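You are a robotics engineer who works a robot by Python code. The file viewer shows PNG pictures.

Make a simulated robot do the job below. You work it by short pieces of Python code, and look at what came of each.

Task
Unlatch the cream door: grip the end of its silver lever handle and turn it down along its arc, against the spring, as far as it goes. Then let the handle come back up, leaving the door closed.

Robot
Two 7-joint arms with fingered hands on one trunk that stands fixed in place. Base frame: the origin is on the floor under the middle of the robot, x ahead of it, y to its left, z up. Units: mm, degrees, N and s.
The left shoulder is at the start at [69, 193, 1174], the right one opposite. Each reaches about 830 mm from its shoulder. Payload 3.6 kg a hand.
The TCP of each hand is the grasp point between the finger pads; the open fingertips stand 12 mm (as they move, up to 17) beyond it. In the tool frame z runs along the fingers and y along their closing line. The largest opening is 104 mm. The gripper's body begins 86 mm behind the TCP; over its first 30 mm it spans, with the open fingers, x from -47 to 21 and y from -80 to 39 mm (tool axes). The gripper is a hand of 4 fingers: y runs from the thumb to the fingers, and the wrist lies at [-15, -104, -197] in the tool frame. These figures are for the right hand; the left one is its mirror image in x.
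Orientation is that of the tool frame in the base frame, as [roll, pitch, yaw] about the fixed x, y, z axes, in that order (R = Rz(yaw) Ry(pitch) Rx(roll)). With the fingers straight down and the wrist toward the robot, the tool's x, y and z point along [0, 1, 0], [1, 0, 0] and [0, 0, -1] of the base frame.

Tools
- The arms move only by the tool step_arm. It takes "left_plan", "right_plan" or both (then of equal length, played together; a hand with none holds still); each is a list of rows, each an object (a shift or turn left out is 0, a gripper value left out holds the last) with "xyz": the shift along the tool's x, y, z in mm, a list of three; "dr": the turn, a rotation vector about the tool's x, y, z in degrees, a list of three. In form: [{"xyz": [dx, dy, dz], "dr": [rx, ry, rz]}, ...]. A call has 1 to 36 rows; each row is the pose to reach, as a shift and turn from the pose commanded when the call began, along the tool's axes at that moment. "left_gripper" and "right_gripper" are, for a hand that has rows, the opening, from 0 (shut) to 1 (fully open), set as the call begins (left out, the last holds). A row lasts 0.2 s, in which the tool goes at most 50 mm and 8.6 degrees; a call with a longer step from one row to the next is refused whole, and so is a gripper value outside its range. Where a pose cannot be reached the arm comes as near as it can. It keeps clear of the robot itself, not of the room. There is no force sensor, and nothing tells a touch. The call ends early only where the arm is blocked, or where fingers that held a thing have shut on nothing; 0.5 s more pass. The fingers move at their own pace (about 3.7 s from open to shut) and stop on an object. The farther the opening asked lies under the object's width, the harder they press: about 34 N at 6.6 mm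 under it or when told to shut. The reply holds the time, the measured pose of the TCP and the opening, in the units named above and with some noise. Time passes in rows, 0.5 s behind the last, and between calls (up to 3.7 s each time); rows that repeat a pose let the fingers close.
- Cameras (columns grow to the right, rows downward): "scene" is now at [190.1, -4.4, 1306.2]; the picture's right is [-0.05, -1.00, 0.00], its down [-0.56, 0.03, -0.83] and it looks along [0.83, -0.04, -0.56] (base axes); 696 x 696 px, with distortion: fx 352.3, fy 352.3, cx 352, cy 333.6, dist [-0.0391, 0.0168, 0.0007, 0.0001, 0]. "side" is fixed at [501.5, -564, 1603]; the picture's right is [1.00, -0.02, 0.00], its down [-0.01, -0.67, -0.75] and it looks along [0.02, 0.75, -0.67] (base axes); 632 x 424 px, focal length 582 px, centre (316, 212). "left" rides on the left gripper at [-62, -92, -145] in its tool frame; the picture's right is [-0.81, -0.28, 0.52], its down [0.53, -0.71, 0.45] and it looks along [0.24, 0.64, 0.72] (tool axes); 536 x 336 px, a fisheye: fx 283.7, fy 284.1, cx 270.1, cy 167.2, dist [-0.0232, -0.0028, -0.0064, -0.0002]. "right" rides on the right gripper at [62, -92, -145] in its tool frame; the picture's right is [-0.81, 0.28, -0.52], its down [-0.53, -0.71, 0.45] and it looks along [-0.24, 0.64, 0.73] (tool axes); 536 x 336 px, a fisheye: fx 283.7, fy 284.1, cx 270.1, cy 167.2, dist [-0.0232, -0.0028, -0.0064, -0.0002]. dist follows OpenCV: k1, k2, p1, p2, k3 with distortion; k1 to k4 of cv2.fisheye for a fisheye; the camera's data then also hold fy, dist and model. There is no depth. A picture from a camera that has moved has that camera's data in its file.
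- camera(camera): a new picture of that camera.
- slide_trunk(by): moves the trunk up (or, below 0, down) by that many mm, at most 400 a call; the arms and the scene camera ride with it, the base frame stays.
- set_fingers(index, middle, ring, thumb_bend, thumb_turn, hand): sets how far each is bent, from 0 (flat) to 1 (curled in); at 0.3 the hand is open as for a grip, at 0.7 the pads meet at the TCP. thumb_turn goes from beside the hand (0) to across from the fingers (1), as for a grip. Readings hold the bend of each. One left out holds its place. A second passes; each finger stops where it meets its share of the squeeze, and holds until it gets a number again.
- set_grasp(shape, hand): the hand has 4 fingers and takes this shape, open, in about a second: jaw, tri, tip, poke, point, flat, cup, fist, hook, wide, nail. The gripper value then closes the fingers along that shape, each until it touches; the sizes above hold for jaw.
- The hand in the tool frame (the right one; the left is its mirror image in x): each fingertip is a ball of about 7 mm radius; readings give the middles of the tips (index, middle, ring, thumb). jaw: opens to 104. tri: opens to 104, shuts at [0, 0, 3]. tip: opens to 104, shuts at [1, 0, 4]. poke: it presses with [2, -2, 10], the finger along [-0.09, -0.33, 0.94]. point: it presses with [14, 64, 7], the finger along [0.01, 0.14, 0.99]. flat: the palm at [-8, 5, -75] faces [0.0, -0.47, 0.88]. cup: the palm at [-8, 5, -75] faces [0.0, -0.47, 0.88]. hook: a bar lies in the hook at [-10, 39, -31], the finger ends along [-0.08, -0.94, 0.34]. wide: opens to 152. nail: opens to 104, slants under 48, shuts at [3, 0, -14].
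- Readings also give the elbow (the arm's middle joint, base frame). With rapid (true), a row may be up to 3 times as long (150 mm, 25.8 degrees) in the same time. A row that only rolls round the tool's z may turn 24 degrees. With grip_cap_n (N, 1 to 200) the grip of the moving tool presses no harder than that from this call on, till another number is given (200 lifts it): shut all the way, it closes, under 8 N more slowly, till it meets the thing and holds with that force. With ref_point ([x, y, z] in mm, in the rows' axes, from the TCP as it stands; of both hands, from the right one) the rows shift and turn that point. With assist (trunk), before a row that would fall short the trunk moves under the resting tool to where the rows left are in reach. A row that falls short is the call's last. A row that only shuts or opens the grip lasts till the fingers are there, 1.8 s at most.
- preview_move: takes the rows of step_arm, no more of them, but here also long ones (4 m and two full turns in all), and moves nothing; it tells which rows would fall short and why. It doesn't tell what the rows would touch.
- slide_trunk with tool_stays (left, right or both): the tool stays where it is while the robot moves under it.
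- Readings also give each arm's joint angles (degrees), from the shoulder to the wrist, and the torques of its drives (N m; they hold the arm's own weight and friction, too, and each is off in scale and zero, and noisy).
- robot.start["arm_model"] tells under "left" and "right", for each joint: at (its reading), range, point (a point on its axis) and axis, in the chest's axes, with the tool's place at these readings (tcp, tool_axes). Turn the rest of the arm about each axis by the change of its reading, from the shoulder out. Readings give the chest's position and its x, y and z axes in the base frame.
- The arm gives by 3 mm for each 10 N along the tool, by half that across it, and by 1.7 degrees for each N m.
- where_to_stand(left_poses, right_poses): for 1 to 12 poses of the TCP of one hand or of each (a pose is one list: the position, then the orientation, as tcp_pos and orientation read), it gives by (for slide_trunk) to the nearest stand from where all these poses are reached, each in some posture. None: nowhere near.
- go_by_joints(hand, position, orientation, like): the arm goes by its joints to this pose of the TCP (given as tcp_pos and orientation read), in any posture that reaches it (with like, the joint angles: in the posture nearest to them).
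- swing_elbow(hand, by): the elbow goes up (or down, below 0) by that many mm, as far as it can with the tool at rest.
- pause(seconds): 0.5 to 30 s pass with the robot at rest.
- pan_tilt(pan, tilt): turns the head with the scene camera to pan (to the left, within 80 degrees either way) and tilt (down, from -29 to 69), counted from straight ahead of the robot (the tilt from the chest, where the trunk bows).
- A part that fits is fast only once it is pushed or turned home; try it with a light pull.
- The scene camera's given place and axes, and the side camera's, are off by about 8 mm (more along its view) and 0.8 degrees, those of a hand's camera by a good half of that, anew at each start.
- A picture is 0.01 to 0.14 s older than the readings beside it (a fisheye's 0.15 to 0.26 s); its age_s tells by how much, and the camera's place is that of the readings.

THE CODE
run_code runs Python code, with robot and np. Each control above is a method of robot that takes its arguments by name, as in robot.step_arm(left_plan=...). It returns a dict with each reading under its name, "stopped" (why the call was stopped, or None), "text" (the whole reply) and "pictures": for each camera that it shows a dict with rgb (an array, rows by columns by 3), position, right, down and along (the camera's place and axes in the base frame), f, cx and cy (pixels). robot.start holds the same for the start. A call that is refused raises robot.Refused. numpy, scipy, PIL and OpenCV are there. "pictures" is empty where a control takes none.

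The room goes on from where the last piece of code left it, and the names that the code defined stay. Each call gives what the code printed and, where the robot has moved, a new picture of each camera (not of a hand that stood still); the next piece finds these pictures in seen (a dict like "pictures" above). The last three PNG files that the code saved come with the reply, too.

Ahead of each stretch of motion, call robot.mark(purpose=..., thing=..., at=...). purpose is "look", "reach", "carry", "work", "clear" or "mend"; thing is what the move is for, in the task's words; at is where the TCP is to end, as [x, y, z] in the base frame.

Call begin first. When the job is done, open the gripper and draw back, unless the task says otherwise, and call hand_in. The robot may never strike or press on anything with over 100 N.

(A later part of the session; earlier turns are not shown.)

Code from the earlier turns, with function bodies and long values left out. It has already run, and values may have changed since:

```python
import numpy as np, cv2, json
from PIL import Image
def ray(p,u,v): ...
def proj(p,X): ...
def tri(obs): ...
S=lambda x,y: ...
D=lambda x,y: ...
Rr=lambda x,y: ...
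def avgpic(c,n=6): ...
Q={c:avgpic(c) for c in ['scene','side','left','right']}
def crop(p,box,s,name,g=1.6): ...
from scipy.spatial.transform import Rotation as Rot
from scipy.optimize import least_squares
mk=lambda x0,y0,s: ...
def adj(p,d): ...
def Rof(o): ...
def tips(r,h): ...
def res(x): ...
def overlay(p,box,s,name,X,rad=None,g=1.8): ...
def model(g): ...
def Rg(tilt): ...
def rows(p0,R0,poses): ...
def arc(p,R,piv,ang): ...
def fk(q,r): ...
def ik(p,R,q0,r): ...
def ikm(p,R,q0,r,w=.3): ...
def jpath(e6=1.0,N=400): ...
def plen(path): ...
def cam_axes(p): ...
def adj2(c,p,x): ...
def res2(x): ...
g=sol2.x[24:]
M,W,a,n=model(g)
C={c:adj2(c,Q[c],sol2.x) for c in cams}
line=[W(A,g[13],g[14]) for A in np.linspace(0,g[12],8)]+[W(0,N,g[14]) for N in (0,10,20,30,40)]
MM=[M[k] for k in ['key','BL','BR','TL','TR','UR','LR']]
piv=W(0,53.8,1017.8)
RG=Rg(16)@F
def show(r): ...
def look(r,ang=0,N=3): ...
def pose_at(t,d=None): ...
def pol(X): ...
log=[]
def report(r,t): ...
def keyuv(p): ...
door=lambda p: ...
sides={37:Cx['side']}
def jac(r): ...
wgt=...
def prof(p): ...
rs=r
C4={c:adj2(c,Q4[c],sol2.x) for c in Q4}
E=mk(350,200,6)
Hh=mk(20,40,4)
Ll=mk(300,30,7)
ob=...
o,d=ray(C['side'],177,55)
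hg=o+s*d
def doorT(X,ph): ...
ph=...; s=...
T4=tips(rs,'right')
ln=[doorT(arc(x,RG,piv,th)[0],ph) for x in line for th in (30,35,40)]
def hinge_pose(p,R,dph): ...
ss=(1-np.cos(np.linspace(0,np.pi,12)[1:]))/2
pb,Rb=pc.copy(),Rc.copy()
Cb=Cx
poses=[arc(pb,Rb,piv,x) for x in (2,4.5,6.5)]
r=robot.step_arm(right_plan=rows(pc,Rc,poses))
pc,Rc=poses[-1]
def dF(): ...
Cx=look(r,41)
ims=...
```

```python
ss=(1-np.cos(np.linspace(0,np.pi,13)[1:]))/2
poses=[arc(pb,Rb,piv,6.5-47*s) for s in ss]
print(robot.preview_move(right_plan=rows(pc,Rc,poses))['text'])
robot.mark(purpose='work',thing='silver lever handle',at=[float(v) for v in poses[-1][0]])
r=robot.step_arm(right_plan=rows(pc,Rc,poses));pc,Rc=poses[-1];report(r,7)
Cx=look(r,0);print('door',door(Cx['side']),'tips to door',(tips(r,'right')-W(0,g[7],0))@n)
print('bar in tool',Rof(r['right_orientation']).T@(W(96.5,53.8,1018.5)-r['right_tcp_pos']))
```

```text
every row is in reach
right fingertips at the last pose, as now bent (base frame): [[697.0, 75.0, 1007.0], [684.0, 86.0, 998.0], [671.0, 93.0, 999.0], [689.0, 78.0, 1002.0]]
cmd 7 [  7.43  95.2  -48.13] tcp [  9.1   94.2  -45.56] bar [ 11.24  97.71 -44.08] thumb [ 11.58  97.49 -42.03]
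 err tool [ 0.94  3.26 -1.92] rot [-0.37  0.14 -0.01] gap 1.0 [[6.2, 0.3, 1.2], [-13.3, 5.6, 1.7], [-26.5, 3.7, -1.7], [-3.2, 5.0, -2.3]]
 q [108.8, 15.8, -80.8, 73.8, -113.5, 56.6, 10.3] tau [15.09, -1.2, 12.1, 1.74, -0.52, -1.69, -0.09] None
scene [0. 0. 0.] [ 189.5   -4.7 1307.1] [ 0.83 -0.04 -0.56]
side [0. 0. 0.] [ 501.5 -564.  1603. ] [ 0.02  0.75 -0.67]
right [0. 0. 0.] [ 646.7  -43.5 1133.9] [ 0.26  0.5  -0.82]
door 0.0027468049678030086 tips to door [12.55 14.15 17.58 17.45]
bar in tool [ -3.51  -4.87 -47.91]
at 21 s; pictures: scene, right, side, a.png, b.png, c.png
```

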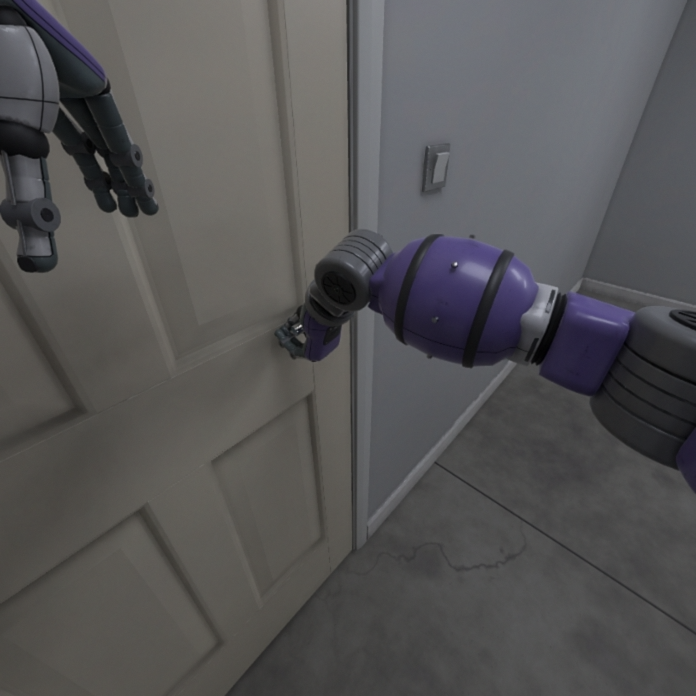

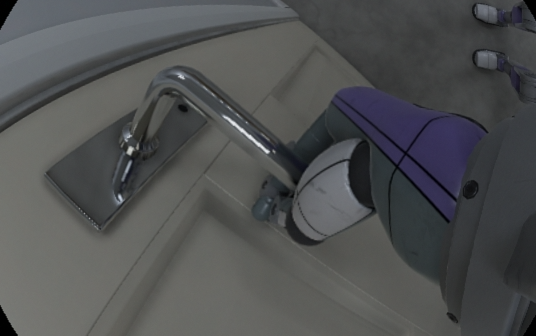

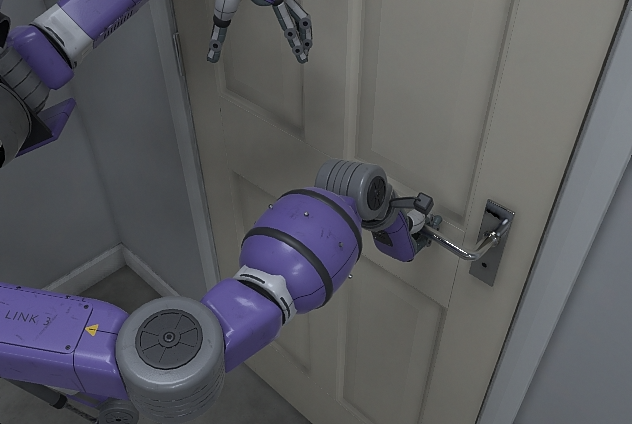

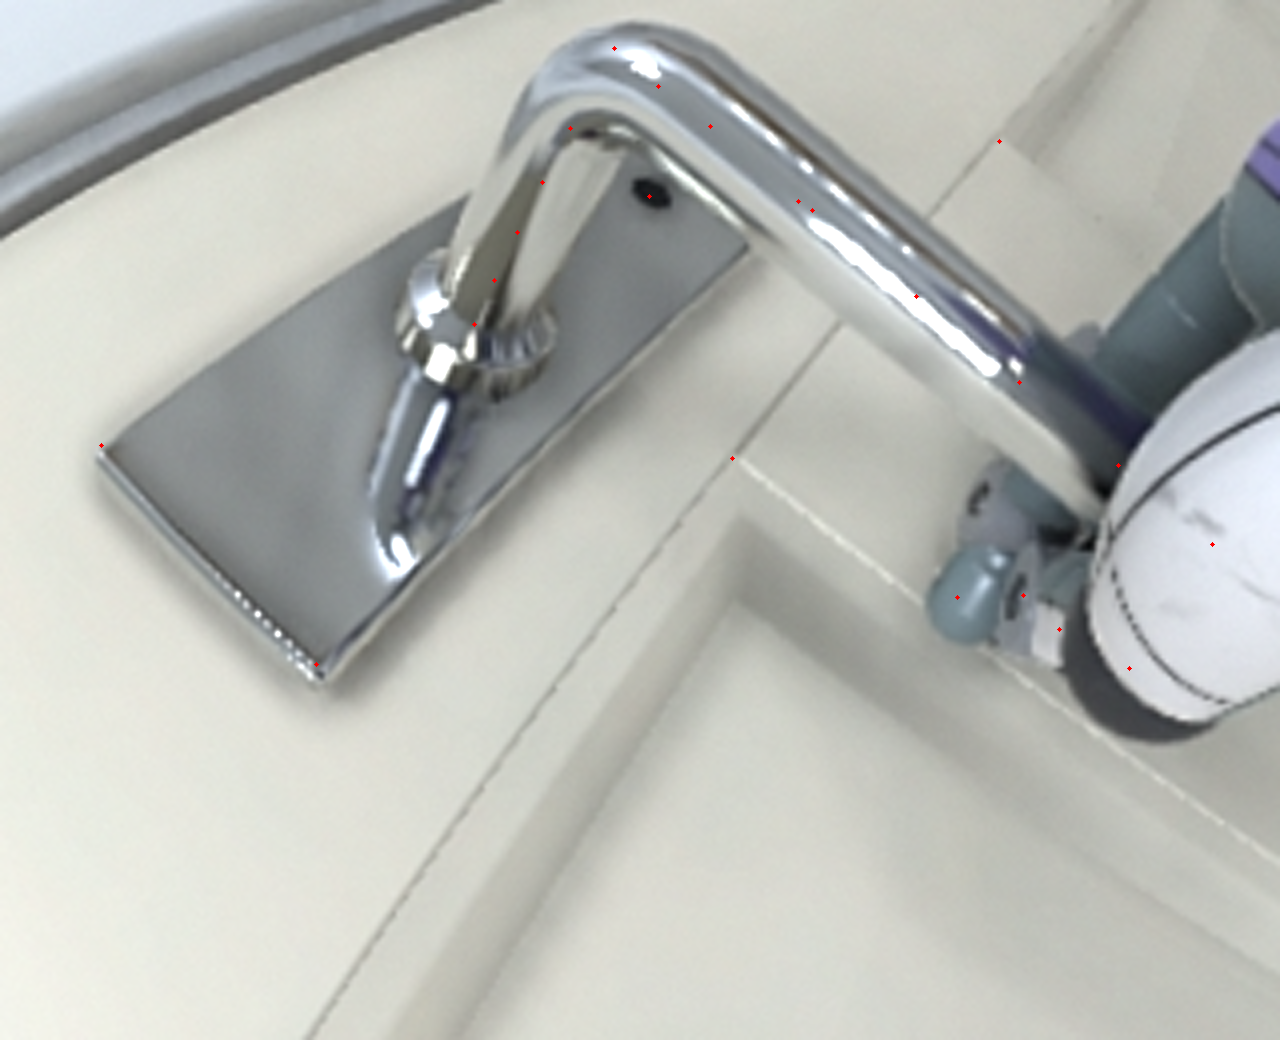

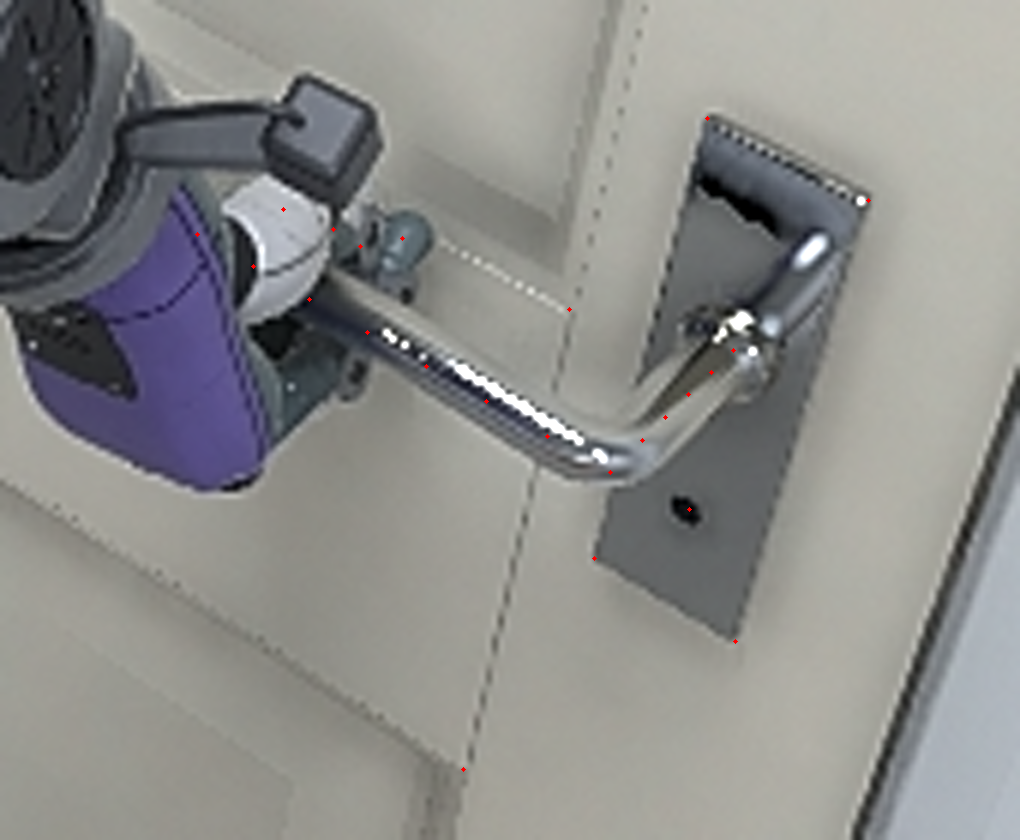

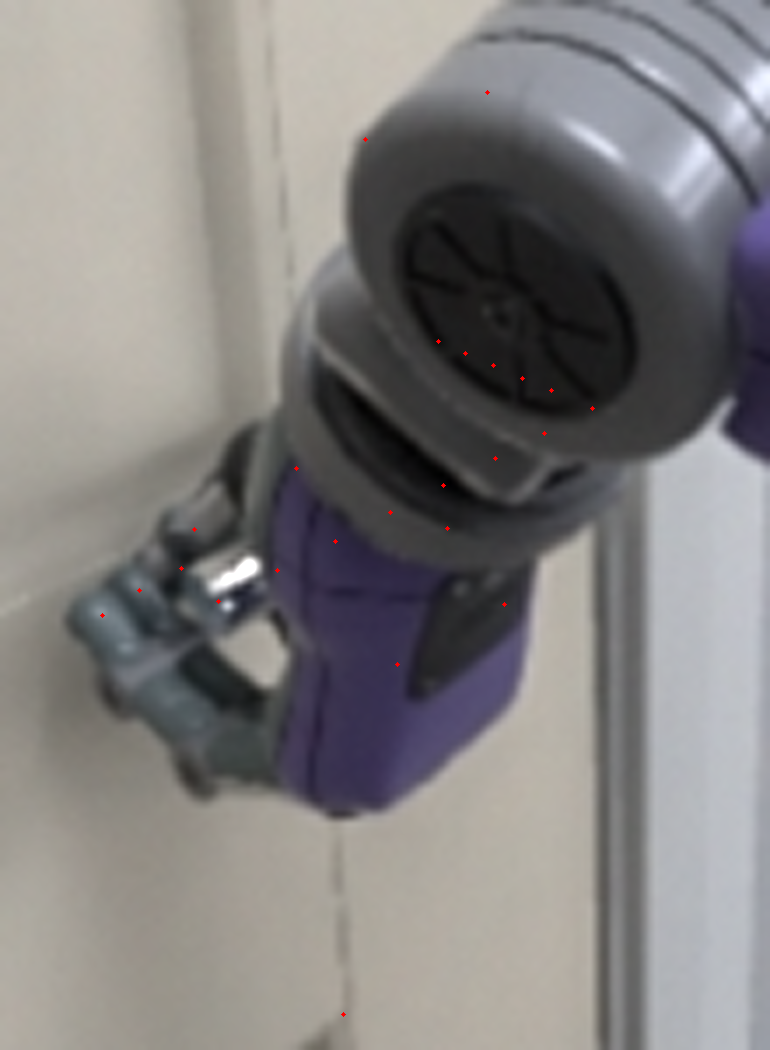

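```python
ds=[2,4.5,7,10,13,16,20,25,33,46,66,92,120,145,162,170]
poses=[(pc-d*Rc[:,2],Rc) for d in ds]
pv=robot.preview_move(right_plan=rows(pc,Rc,poses))['text'];print(pv);assert pv.startswith('every')
robot.mark(purpose='clear',thing='silver lever handle',at=[float(v) for v in poses[-1][0]])
r=robot.step_arm(right_plan=rows(pc,Rc,poses),right_gripper=1.0);pc,Rc=poses[-1];show(r)
pe=avgpic('side',4);print('door',door(pe))
ims=[cv2.resize(np.asarray(p['rgb'],np.float32)[190:295,390:560],None,fx=5,fy=5,interpolation=cv2.INTER_CUBIC) for p in (Q['side'],pe)]
Image.fromarray(np.clip(np.vstack(ims)*1.6,0,255).astype(np.uint8)).save('a.png')
```

```text
every row is in reach
right fingertips at the last pose, as now bent (base frame): [[582.0, -45.0, 1045.0], [569.0, -33.0, 1037.0], [557.0, -26.0, 1038.0], [573.0, -42.0, 1040.0]]
time_s: 24.3
right_tcp_pos: [577.4, -40.0, 1044.6]
right_orientation: [-103.4, -7.1, -42.1]
right_finger_gap: 96.2
right_shape: jaw
right_bend: [0.31, 0.3, 0.3, 0.34, 0.97]
right_fingertips: [[5.9, 57.9, 2.8], [-10.6, 58.6, 3.4], [-27.8, 59.1, -0.6], [0.3, -59.3, 2.3]]
right_joint angles: [110.4, 45.6, -78.1, 114.2, -112.1, 63.2, 20.9]
right_joint torques: [10.91, -0.52, 10.81, 0.22, -0.21, -0.68, -0.01]
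right_elbow: [307.5, -399.7, 1148.4]
right joints allow a turn about the tool's z of: [270.0, -60.0]
trunk travel left (down, up): [-407.0, 129.0]
chest position: [51.1, -1.3, 1182.6]
chest axes: [[0.8859, -0.0001, -0.4639], [0.0, 1.0, 0.0], [0.4639, 0.0, 0.8859]]
head pan, tilt: [-2.6, 33.9] None
side [0. 0. 0.] [ 501.5 -564.  1603. ] [ 0.02  0.75 -0.67]
door -0.0013253195651930574
at 26 s; pictures: scene, right, side, a.png
```

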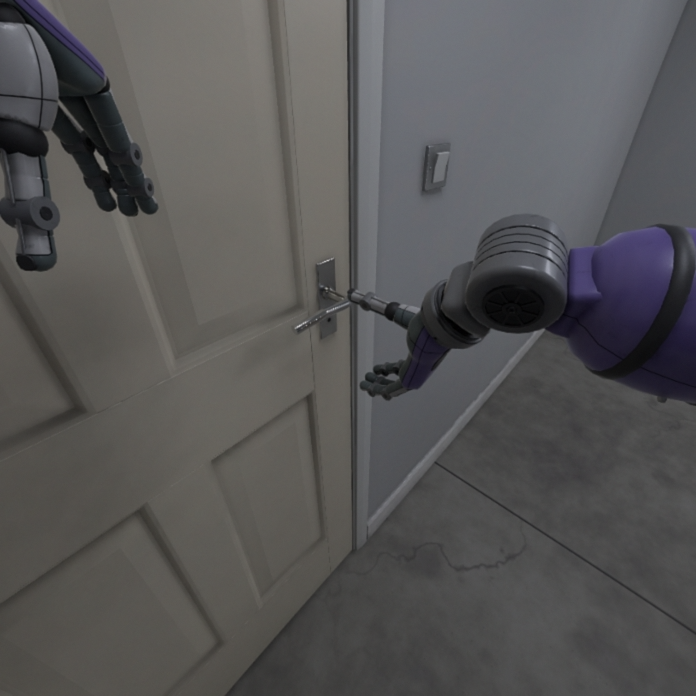

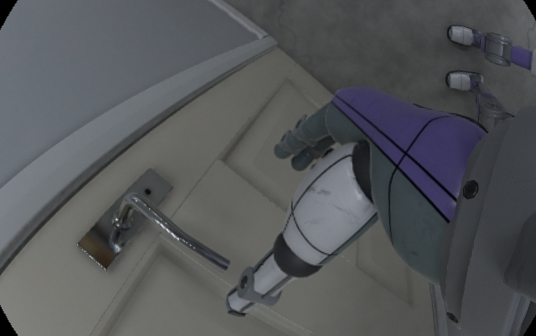

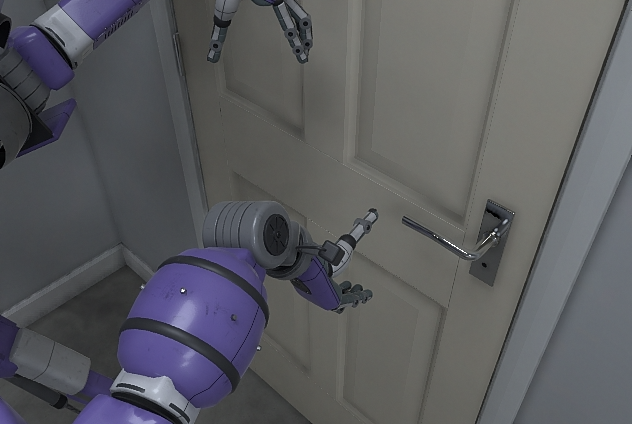

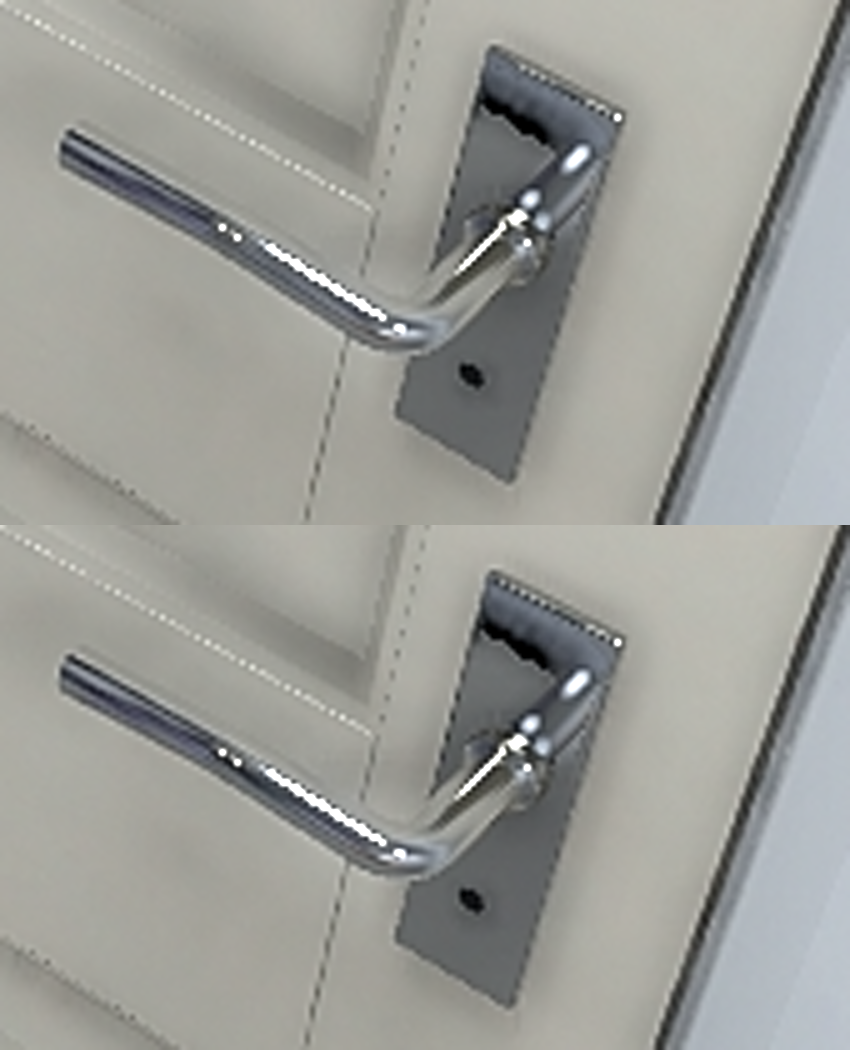

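Request:
hand_in()

```text
Handed in.
```

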